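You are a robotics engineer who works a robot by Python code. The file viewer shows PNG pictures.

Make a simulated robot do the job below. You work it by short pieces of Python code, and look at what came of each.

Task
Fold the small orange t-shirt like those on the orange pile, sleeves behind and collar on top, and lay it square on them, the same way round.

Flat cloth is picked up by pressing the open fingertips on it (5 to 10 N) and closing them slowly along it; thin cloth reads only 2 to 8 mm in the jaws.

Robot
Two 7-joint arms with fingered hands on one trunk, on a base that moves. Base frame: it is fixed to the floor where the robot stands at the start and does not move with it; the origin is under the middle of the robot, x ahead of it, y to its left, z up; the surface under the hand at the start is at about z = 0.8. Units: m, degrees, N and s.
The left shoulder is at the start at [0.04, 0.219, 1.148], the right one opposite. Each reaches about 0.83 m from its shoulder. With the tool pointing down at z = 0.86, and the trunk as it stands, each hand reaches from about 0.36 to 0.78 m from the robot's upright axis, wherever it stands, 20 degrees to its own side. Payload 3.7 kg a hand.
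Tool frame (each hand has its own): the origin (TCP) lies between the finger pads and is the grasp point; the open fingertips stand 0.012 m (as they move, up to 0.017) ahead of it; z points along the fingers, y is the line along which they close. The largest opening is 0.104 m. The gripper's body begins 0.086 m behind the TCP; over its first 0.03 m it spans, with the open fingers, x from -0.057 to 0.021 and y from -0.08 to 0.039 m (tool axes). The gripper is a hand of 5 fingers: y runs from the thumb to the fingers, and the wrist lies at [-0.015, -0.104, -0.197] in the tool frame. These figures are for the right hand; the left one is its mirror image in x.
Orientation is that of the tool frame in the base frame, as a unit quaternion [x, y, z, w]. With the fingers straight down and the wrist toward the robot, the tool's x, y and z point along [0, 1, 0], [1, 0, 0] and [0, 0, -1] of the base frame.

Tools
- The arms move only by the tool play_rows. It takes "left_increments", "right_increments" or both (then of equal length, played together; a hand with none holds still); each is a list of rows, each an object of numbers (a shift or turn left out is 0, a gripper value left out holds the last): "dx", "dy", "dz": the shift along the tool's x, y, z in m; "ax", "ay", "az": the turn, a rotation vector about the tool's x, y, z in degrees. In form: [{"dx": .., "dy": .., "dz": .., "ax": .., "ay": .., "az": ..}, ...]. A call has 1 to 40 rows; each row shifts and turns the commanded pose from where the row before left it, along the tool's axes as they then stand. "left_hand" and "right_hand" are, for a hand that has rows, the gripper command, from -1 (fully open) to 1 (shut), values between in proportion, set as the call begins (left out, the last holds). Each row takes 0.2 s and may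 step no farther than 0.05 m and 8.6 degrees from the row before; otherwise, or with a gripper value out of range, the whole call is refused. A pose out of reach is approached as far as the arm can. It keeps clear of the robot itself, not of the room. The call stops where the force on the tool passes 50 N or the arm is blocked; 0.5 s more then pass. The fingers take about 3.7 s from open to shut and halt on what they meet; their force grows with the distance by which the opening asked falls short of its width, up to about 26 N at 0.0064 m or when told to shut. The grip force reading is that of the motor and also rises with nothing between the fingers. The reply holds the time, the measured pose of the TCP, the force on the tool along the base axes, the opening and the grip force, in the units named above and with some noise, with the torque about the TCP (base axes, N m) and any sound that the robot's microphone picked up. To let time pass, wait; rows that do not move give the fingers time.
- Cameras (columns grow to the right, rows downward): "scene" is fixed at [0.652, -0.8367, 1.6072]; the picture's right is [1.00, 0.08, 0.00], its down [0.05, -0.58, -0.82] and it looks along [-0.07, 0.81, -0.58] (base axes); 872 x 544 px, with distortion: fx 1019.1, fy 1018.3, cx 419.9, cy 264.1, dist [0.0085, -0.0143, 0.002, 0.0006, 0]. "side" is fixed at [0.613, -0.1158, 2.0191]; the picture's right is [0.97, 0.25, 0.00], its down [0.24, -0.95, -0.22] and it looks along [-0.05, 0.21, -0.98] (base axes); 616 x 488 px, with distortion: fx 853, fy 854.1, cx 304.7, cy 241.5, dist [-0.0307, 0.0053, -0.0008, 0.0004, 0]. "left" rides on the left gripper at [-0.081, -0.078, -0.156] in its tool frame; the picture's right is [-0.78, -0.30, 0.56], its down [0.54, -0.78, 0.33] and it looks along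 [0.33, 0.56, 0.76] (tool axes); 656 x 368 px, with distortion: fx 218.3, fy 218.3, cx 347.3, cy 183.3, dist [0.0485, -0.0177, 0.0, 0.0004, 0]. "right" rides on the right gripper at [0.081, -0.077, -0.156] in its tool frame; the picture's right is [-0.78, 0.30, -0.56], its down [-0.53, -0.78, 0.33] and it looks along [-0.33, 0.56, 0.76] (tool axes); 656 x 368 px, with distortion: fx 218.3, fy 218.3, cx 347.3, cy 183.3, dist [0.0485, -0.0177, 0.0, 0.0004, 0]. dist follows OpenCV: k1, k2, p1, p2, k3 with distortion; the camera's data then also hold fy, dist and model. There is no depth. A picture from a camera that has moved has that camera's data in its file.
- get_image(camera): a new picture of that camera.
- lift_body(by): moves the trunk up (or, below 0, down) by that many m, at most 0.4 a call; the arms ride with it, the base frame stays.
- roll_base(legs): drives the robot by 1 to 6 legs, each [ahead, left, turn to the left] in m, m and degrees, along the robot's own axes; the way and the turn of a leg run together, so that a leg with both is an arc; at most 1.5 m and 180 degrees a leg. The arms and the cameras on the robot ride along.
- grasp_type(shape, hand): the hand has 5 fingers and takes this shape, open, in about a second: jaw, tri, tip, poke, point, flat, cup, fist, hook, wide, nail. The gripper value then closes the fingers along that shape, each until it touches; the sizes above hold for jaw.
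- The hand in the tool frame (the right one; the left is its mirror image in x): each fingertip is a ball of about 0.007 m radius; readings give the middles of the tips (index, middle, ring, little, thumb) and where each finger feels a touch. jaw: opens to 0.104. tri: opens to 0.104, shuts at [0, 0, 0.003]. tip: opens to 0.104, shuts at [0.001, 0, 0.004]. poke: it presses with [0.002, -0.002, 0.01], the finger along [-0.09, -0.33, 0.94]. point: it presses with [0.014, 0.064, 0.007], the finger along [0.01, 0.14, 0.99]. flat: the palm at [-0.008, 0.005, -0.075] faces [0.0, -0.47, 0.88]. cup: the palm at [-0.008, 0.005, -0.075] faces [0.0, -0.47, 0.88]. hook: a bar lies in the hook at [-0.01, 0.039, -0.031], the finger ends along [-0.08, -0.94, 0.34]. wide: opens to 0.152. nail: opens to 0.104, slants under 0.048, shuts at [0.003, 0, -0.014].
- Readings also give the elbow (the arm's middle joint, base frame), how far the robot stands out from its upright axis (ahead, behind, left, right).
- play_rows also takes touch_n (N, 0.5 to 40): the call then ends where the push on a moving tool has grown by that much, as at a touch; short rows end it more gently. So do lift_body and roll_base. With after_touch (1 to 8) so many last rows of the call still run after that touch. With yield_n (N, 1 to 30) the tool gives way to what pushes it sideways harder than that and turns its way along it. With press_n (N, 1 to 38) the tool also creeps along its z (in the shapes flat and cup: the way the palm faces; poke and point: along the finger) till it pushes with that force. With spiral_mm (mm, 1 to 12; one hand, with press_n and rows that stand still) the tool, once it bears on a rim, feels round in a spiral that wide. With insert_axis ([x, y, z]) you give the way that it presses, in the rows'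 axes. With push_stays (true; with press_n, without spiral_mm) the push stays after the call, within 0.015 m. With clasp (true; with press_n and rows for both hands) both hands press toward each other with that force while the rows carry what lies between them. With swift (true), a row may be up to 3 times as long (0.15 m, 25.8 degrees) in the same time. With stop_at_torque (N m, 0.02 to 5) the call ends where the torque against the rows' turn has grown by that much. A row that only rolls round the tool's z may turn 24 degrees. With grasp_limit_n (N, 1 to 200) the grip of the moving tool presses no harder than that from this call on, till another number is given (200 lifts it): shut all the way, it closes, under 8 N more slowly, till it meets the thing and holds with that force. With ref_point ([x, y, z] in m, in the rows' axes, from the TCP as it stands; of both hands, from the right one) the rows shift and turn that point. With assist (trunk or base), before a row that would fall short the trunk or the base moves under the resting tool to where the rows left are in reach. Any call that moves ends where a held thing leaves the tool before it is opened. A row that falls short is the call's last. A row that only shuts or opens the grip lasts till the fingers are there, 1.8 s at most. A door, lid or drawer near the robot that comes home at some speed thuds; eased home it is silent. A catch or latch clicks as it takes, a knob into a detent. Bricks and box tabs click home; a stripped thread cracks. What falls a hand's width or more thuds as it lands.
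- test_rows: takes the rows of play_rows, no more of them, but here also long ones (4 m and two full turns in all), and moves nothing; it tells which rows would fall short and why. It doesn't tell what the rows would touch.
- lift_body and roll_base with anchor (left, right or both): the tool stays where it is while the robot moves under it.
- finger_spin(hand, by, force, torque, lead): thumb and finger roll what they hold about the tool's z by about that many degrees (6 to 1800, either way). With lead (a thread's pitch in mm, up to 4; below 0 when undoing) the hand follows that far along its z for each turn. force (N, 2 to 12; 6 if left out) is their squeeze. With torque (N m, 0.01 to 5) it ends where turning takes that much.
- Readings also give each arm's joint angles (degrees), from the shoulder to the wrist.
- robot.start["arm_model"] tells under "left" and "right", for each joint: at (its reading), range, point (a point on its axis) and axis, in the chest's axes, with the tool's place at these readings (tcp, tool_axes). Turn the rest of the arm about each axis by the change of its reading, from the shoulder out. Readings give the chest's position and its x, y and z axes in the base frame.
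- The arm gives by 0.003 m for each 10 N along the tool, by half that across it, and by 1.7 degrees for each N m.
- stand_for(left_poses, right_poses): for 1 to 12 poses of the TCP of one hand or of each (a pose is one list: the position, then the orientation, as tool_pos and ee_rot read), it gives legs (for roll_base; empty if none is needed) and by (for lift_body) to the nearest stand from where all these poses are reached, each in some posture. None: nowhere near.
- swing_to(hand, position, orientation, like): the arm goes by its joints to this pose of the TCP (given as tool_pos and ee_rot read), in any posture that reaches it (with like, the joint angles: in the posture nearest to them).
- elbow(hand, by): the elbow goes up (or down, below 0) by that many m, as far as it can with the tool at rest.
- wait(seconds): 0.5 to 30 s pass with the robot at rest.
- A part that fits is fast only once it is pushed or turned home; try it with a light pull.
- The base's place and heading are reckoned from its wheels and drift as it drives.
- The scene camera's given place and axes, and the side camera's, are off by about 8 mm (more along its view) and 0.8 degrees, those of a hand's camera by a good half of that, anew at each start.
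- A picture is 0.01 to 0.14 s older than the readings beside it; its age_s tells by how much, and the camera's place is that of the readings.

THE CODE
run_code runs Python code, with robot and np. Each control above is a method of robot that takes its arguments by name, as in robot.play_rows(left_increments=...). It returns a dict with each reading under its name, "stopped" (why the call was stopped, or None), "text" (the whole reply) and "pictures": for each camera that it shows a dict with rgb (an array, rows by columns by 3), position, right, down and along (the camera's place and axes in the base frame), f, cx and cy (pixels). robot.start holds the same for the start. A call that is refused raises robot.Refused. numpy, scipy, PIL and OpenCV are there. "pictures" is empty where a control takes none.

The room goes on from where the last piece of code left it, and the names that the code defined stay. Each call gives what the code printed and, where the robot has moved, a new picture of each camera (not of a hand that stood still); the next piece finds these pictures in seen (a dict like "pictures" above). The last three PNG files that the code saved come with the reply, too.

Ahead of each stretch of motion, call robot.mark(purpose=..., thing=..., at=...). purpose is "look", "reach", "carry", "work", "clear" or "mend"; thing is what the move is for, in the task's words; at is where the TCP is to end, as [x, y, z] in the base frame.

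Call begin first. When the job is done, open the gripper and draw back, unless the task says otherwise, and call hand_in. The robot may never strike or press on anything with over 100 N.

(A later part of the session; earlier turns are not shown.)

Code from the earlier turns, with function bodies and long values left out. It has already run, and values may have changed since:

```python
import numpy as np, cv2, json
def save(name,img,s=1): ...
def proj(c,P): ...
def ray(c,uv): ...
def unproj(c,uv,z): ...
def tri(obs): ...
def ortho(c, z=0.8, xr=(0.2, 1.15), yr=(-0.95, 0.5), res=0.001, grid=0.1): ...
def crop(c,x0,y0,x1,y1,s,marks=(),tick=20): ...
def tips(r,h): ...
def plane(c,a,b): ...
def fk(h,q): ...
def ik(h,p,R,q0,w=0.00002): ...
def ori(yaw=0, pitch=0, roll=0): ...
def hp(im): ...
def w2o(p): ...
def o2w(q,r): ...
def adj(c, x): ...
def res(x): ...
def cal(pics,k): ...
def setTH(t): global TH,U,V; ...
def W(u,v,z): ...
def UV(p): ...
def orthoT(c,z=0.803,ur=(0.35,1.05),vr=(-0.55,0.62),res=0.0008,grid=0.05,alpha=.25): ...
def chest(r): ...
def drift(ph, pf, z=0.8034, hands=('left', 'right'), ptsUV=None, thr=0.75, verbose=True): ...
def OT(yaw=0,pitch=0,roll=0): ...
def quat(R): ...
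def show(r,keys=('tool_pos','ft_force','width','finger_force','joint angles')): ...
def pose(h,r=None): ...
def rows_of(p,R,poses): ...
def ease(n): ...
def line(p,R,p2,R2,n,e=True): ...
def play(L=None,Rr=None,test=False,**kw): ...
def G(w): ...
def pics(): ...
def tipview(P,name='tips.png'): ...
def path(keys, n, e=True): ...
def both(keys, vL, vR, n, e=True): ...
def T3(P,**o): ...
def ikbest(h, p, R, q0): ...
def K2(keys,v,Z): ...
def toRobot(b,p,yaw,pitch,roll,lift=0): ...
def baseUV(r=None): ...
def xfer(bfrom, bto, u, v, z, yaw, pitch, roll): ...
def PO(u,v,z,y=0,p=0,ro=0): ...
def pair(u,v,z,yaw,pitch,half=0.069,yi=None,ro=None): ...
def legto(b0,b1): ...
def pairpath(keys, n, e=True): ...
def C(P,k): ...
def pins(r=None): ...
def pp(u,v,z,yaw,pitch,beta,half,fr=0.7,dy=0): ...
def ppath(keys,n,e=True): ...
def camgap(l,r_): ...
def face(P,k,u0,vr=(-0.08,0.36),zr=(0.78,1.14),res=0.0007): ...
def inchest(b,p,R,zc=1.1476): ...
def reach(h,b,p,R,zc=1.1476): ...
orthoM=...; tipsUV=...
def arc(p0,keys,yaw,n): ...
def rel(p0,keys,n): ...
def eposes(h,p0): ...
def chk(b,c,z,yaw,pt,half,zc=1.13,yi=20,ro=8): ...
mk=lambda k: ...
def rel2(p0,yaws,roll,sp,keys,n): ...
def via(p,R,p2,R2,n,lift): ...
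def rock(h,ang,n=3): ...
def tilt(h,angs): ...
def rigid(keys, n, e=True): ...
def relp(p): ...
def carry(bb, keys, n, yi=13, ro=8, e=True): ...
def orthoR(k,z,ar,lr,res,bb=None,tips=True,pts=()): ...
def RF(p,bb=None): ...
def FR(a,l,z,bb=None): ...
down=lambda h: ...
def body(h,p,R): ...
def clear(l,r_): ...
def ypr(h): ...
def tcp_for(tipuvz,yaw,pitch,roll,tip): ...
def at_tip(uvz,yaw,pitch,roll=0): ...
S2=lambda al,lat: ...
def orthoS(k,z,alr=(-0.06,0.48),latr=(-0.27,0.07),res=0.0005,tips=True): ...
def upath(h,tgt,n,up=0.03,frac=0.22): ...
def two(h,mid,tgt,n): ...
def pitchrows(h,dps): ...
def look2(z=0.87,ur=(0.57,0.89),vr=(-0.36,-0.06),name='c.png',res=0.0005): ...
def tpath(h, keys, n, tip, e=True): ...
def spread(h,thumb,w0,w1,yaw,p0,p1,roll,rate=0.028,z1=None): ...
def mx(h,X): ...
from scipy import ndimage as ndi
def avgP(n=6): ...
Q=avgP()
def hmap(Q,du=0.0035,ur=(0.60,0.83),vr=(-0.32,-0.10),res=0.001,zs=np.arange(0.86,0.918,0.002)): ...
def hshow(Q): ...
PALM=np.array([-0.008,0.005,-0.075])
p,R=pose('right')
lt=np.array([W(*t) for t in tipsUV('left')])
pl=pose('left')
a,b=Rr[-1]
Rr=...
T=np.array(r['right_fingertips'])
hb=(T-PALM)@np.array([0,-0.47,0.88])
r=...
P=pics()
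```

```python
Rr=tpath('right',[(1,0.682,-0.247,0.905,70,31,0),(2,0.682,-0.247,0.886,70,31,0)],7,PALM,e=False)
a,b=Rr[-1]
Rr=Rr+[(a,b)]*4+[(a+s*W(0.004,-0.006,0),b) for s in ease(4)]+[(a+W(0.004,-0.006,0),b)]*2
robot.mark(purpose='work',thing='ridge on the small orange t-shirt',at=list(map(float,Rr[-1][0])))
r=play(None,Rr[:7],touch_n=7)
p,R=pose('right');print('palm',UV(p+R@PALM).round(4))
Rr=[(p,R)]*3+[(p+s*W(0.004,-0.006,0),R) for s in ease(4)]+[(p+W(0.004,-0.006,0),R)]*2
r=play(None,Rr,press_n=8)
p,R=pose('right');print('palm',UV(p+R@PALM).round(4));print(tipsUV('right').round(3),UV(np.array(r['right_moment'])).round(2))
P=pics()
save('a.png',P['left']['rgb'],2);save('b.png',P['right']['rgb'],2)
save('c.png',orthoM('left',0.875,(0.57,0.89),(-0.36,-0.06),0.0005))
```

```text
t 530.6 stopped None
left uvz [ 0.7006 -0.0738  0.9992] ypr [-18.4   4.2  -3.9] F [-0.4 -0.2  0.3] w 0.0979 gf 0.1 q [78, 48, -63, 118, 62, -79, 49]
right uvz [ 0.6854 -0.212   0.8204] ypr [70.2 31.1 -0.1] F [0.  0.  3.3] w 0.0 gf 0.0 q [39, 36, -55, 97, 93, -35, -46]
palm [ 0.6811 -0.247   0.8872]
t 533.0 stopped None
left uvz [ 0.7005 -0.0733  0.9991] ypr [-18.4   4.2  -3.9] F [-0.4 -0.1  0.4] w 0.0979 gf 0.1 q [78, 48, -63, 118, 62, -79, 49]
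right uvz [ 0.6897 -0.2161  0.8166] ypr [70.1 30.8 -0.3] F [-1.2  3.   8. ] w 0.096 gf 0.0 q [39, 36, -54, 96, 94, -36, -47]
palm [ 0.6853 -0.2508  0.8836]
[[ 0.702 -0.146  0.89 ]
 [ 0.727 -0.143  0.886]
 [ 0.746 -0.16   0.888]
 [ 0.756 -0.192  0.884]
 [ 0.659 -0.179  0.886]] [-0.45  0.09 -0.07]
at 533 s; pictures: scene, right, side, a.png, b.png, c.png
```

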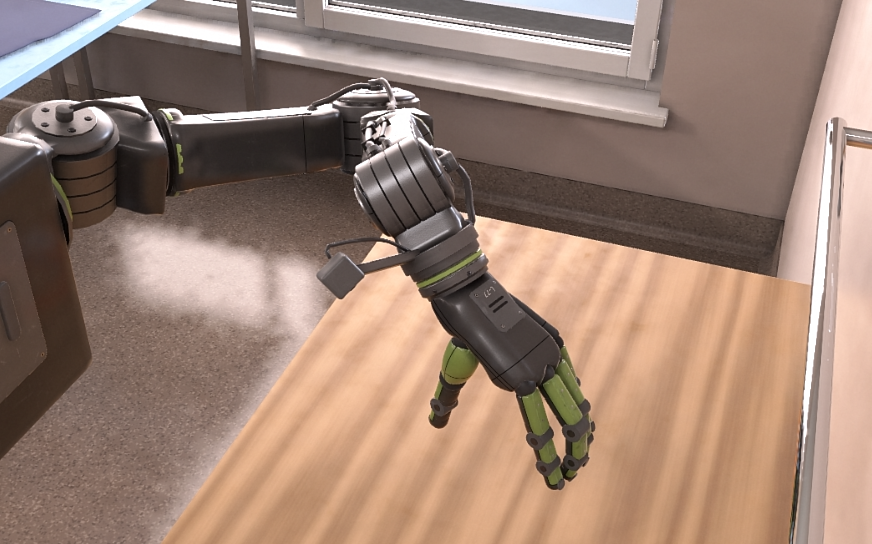

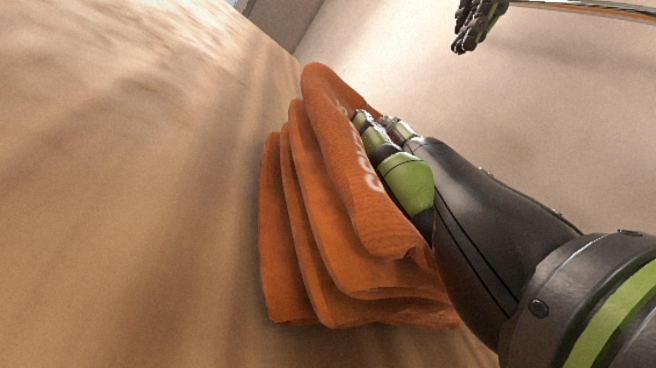

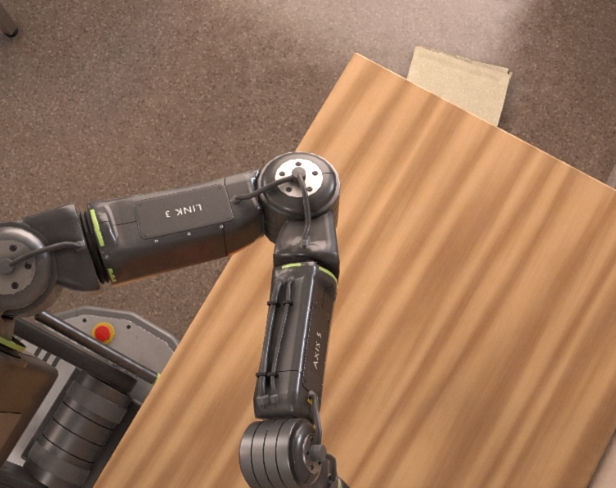

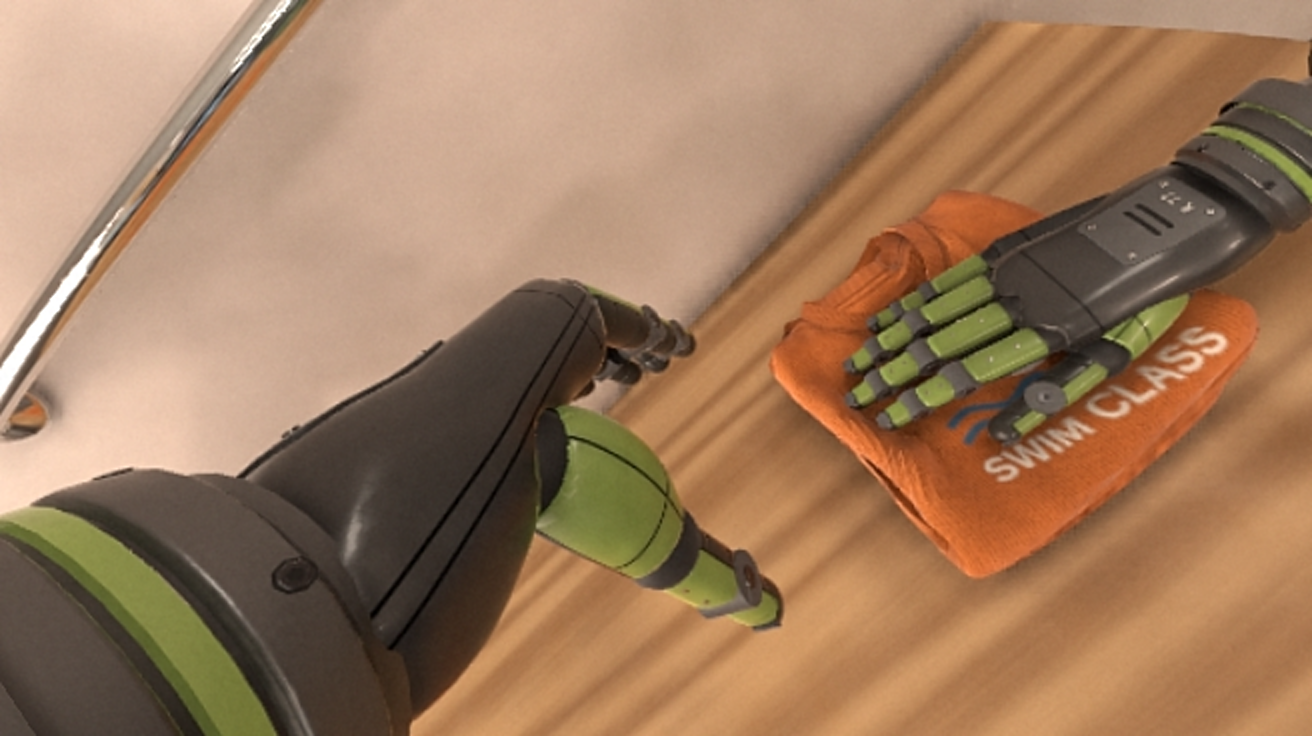

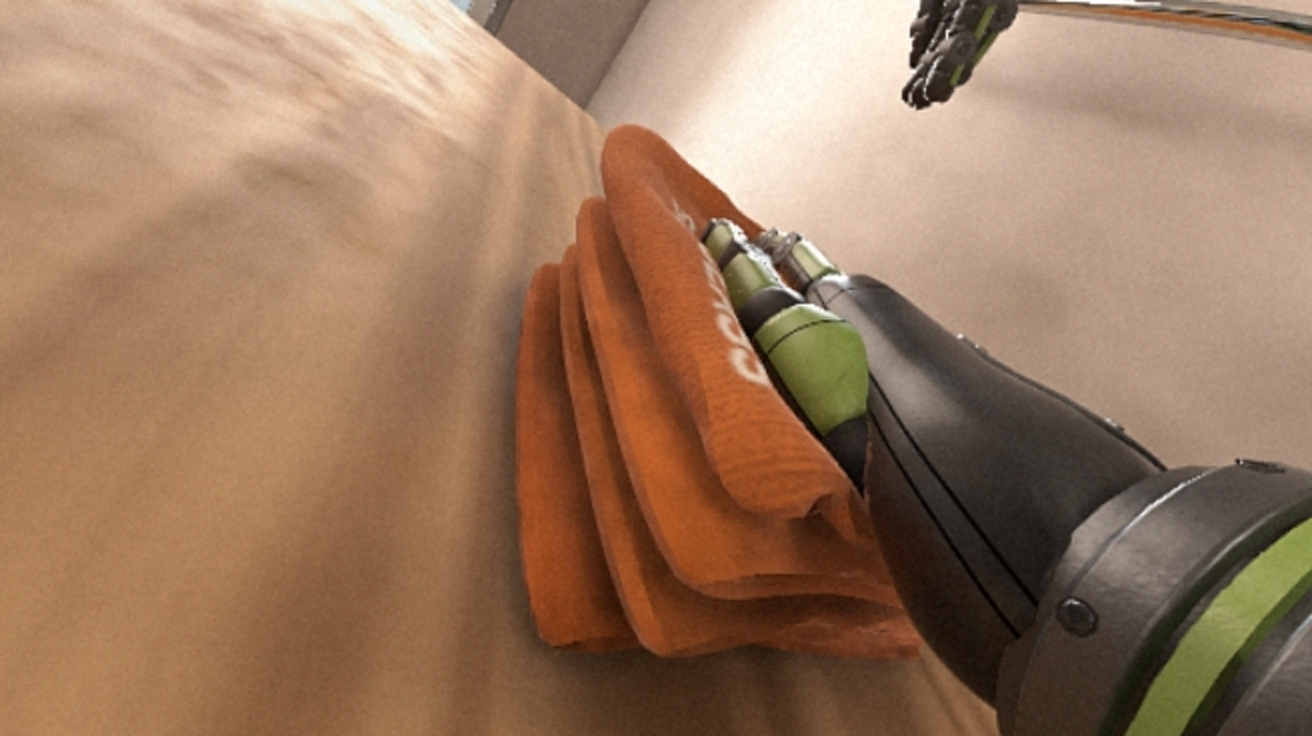

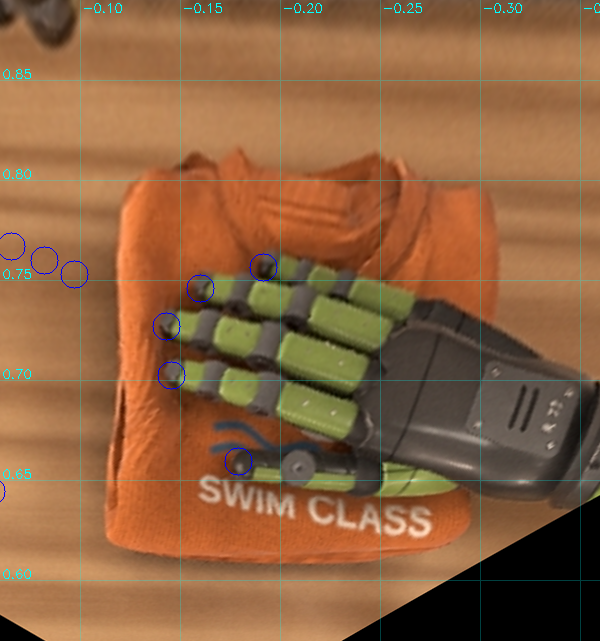

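```python
p,R=pose('right');a=UV(p+R@PALM)
Rr=tpath('right',[(0.7,a[0],a[1]-0.001,0.925,70,30,0),(1.5,0.682,-0.300,0.995,50,20,1),(2.6,0.688,-0.365,1.075,20,5,3)],16,PALM)
print(mx('right',Rr))
robot.mark(purpose='clear',thing='small orange t-shirt',at=list(map(float,Rr[-1][0])))
r=play(None,Rr)
P=pics();Q=avgP()
print('rest',Q['left']['rgb'].shape)
hshow(Q)
look2(0.888,ur=(0.58,0.86),name='c.png')
save('a.png',np.hstack([crop(P['left'],376,85,646,305,3),crop(P['right'],50,70,330,290,3)]))
```

```text
(16, np.float64(7.238858631532709), np.float64(0.026341629649555935))
t 536.8 stopped None
left uvz [ 0.7008 -0.0742  0.9991] ypr [-18.4   4.2  -3.9] F [-0.2  0.   0.4] w 0.0979 gf 0.2 q [78, 48, -63, 118, 62, -79, 49]
right uvz [ 0.6856 -0.3564  0.996 ] ypr [19.8  4.9  3.6] F [0.7 0.1 0.7] w 0.096 gf 0.1 q [66, 48, -48, 120, 61, -84, 40]
rest (368, 656, 3)
u\v   -120 -135 -150 -165 -180 -195 -210 -225 -240 -255 -270 -285 -300
0.790    .   36   28   30   66   32   64   66   64   62   62   58   56
0.775   32   36   30   30   30   32   36   36   38   12   34   34   66
0.760   32   34   30   28   28   30   26   24   38   36   36   34    .
0.745   34   38   30   28   30   30   32   28   30   34   36   34    .
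0.730   36   40   34   36   38   40   38   36   34   36   36   34   18
0.715   38   42   36   40   42   44   44   42   44   40   40   34   34
0.700   36   42   34   38   42   44   44   46   46   46   42   52    .
0.685   36   40   32   30   40   40   44   46   46   46   44   52    .
0.670    .   40   32   30   32   36   40   44   46   44    .    .    .
0.655   36   40   32   30   30   32   36   38   40   40   36   32   18
0.640   42   38   32   30   30   30   36   38   38   36   34    .   26
0.625   34   36    .   30   30   32   36   36   36   34   32    .    .
at 538 s; pictures: scene, right, side, h.png, c.png, a.png
```

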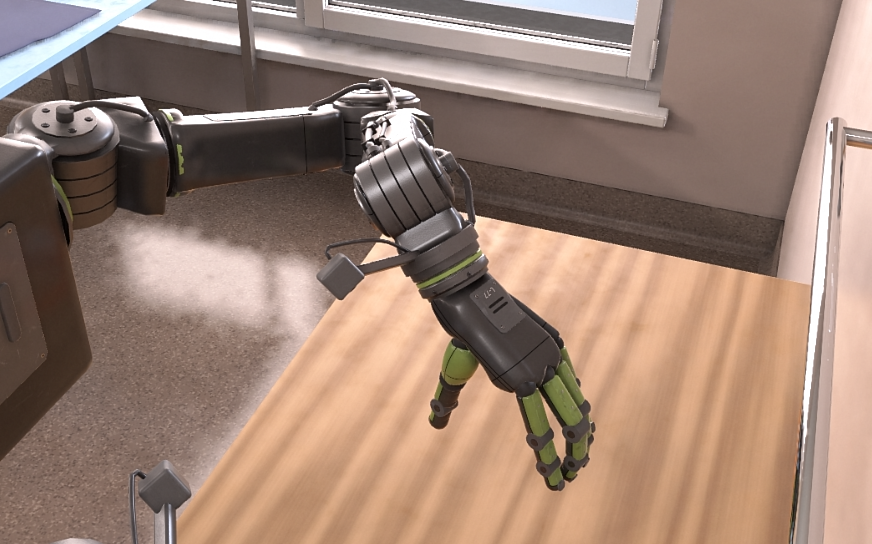

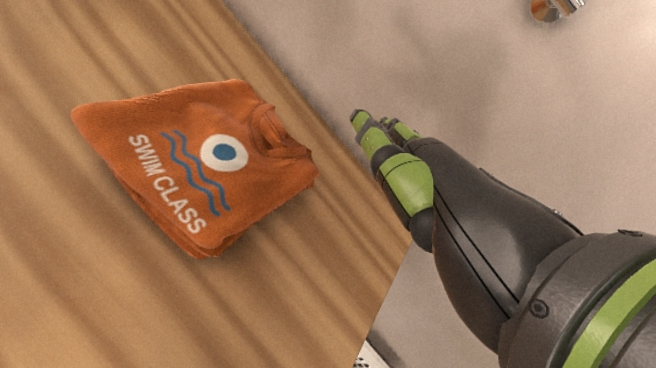

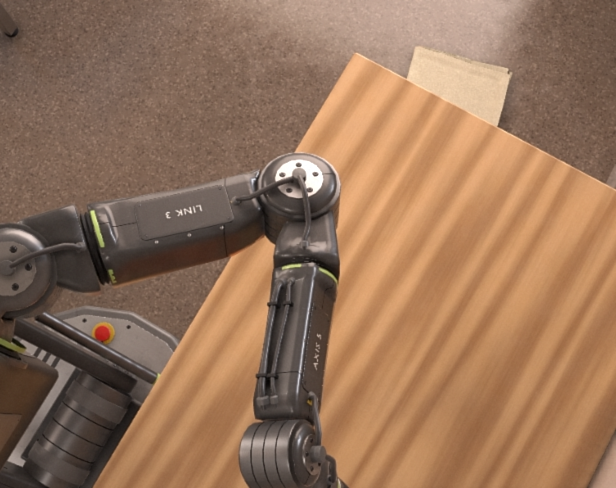

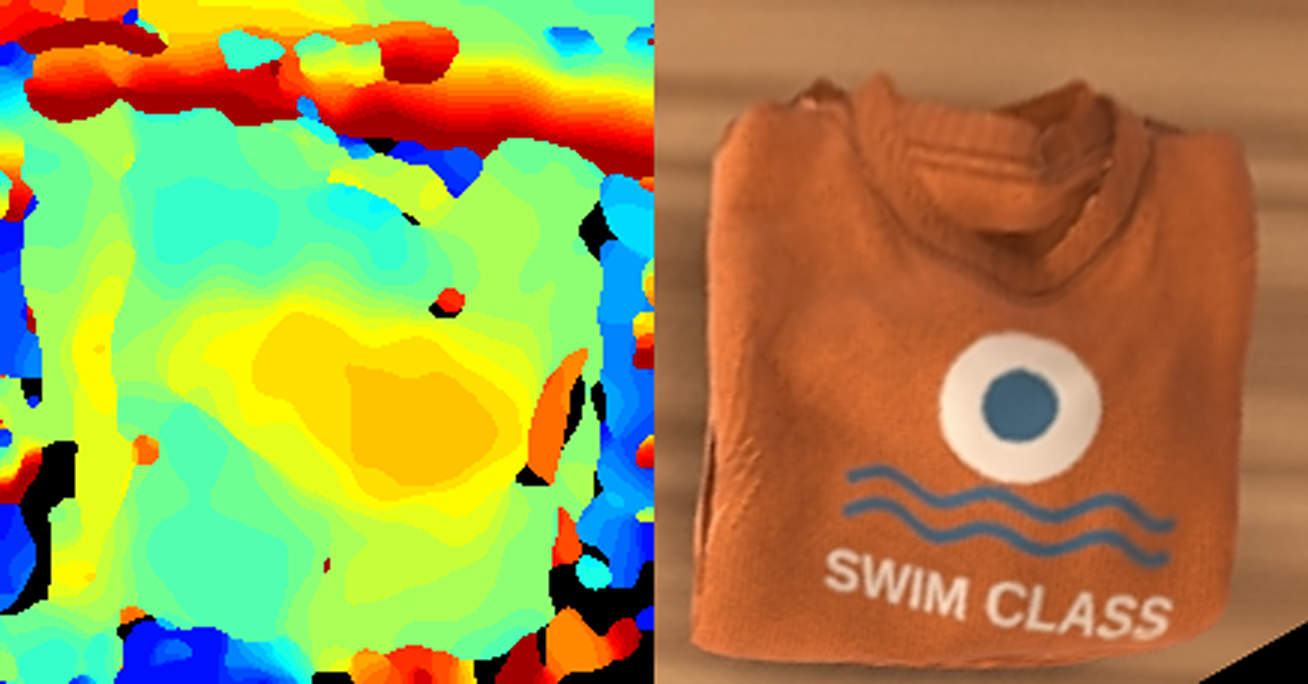

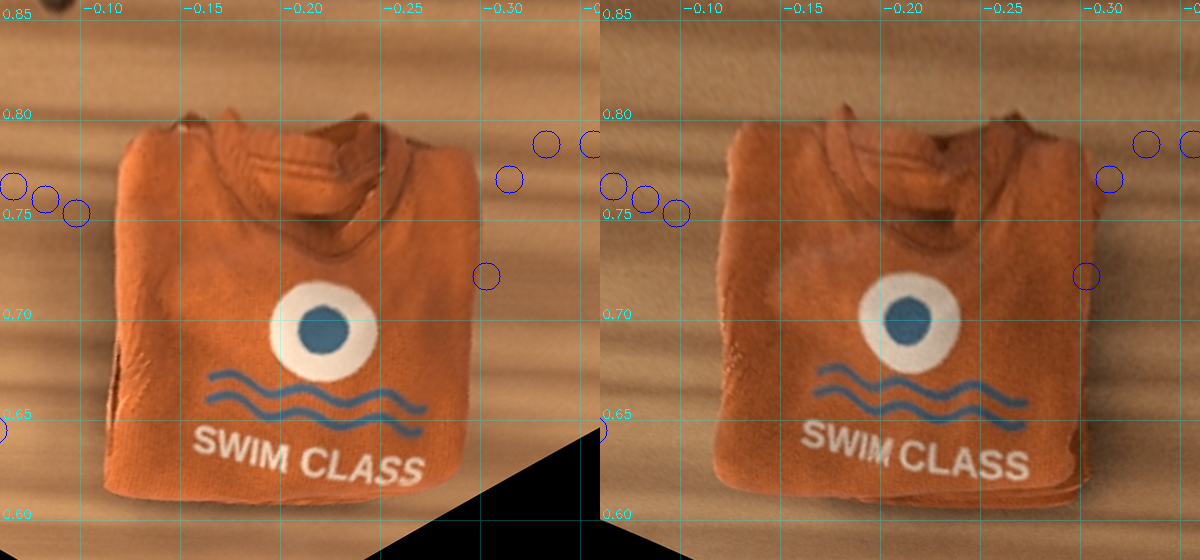

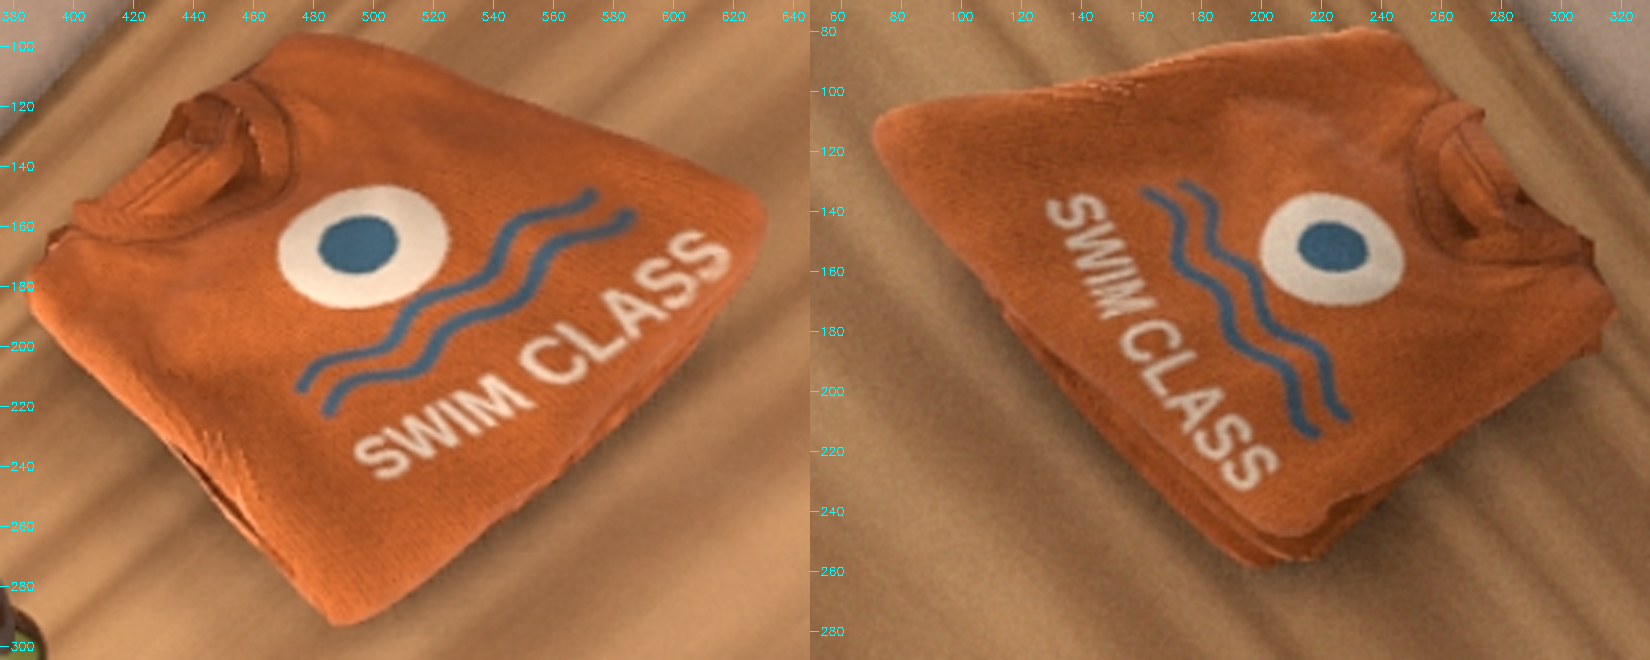

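Request:
hand_in()

```text
Handed in.
```

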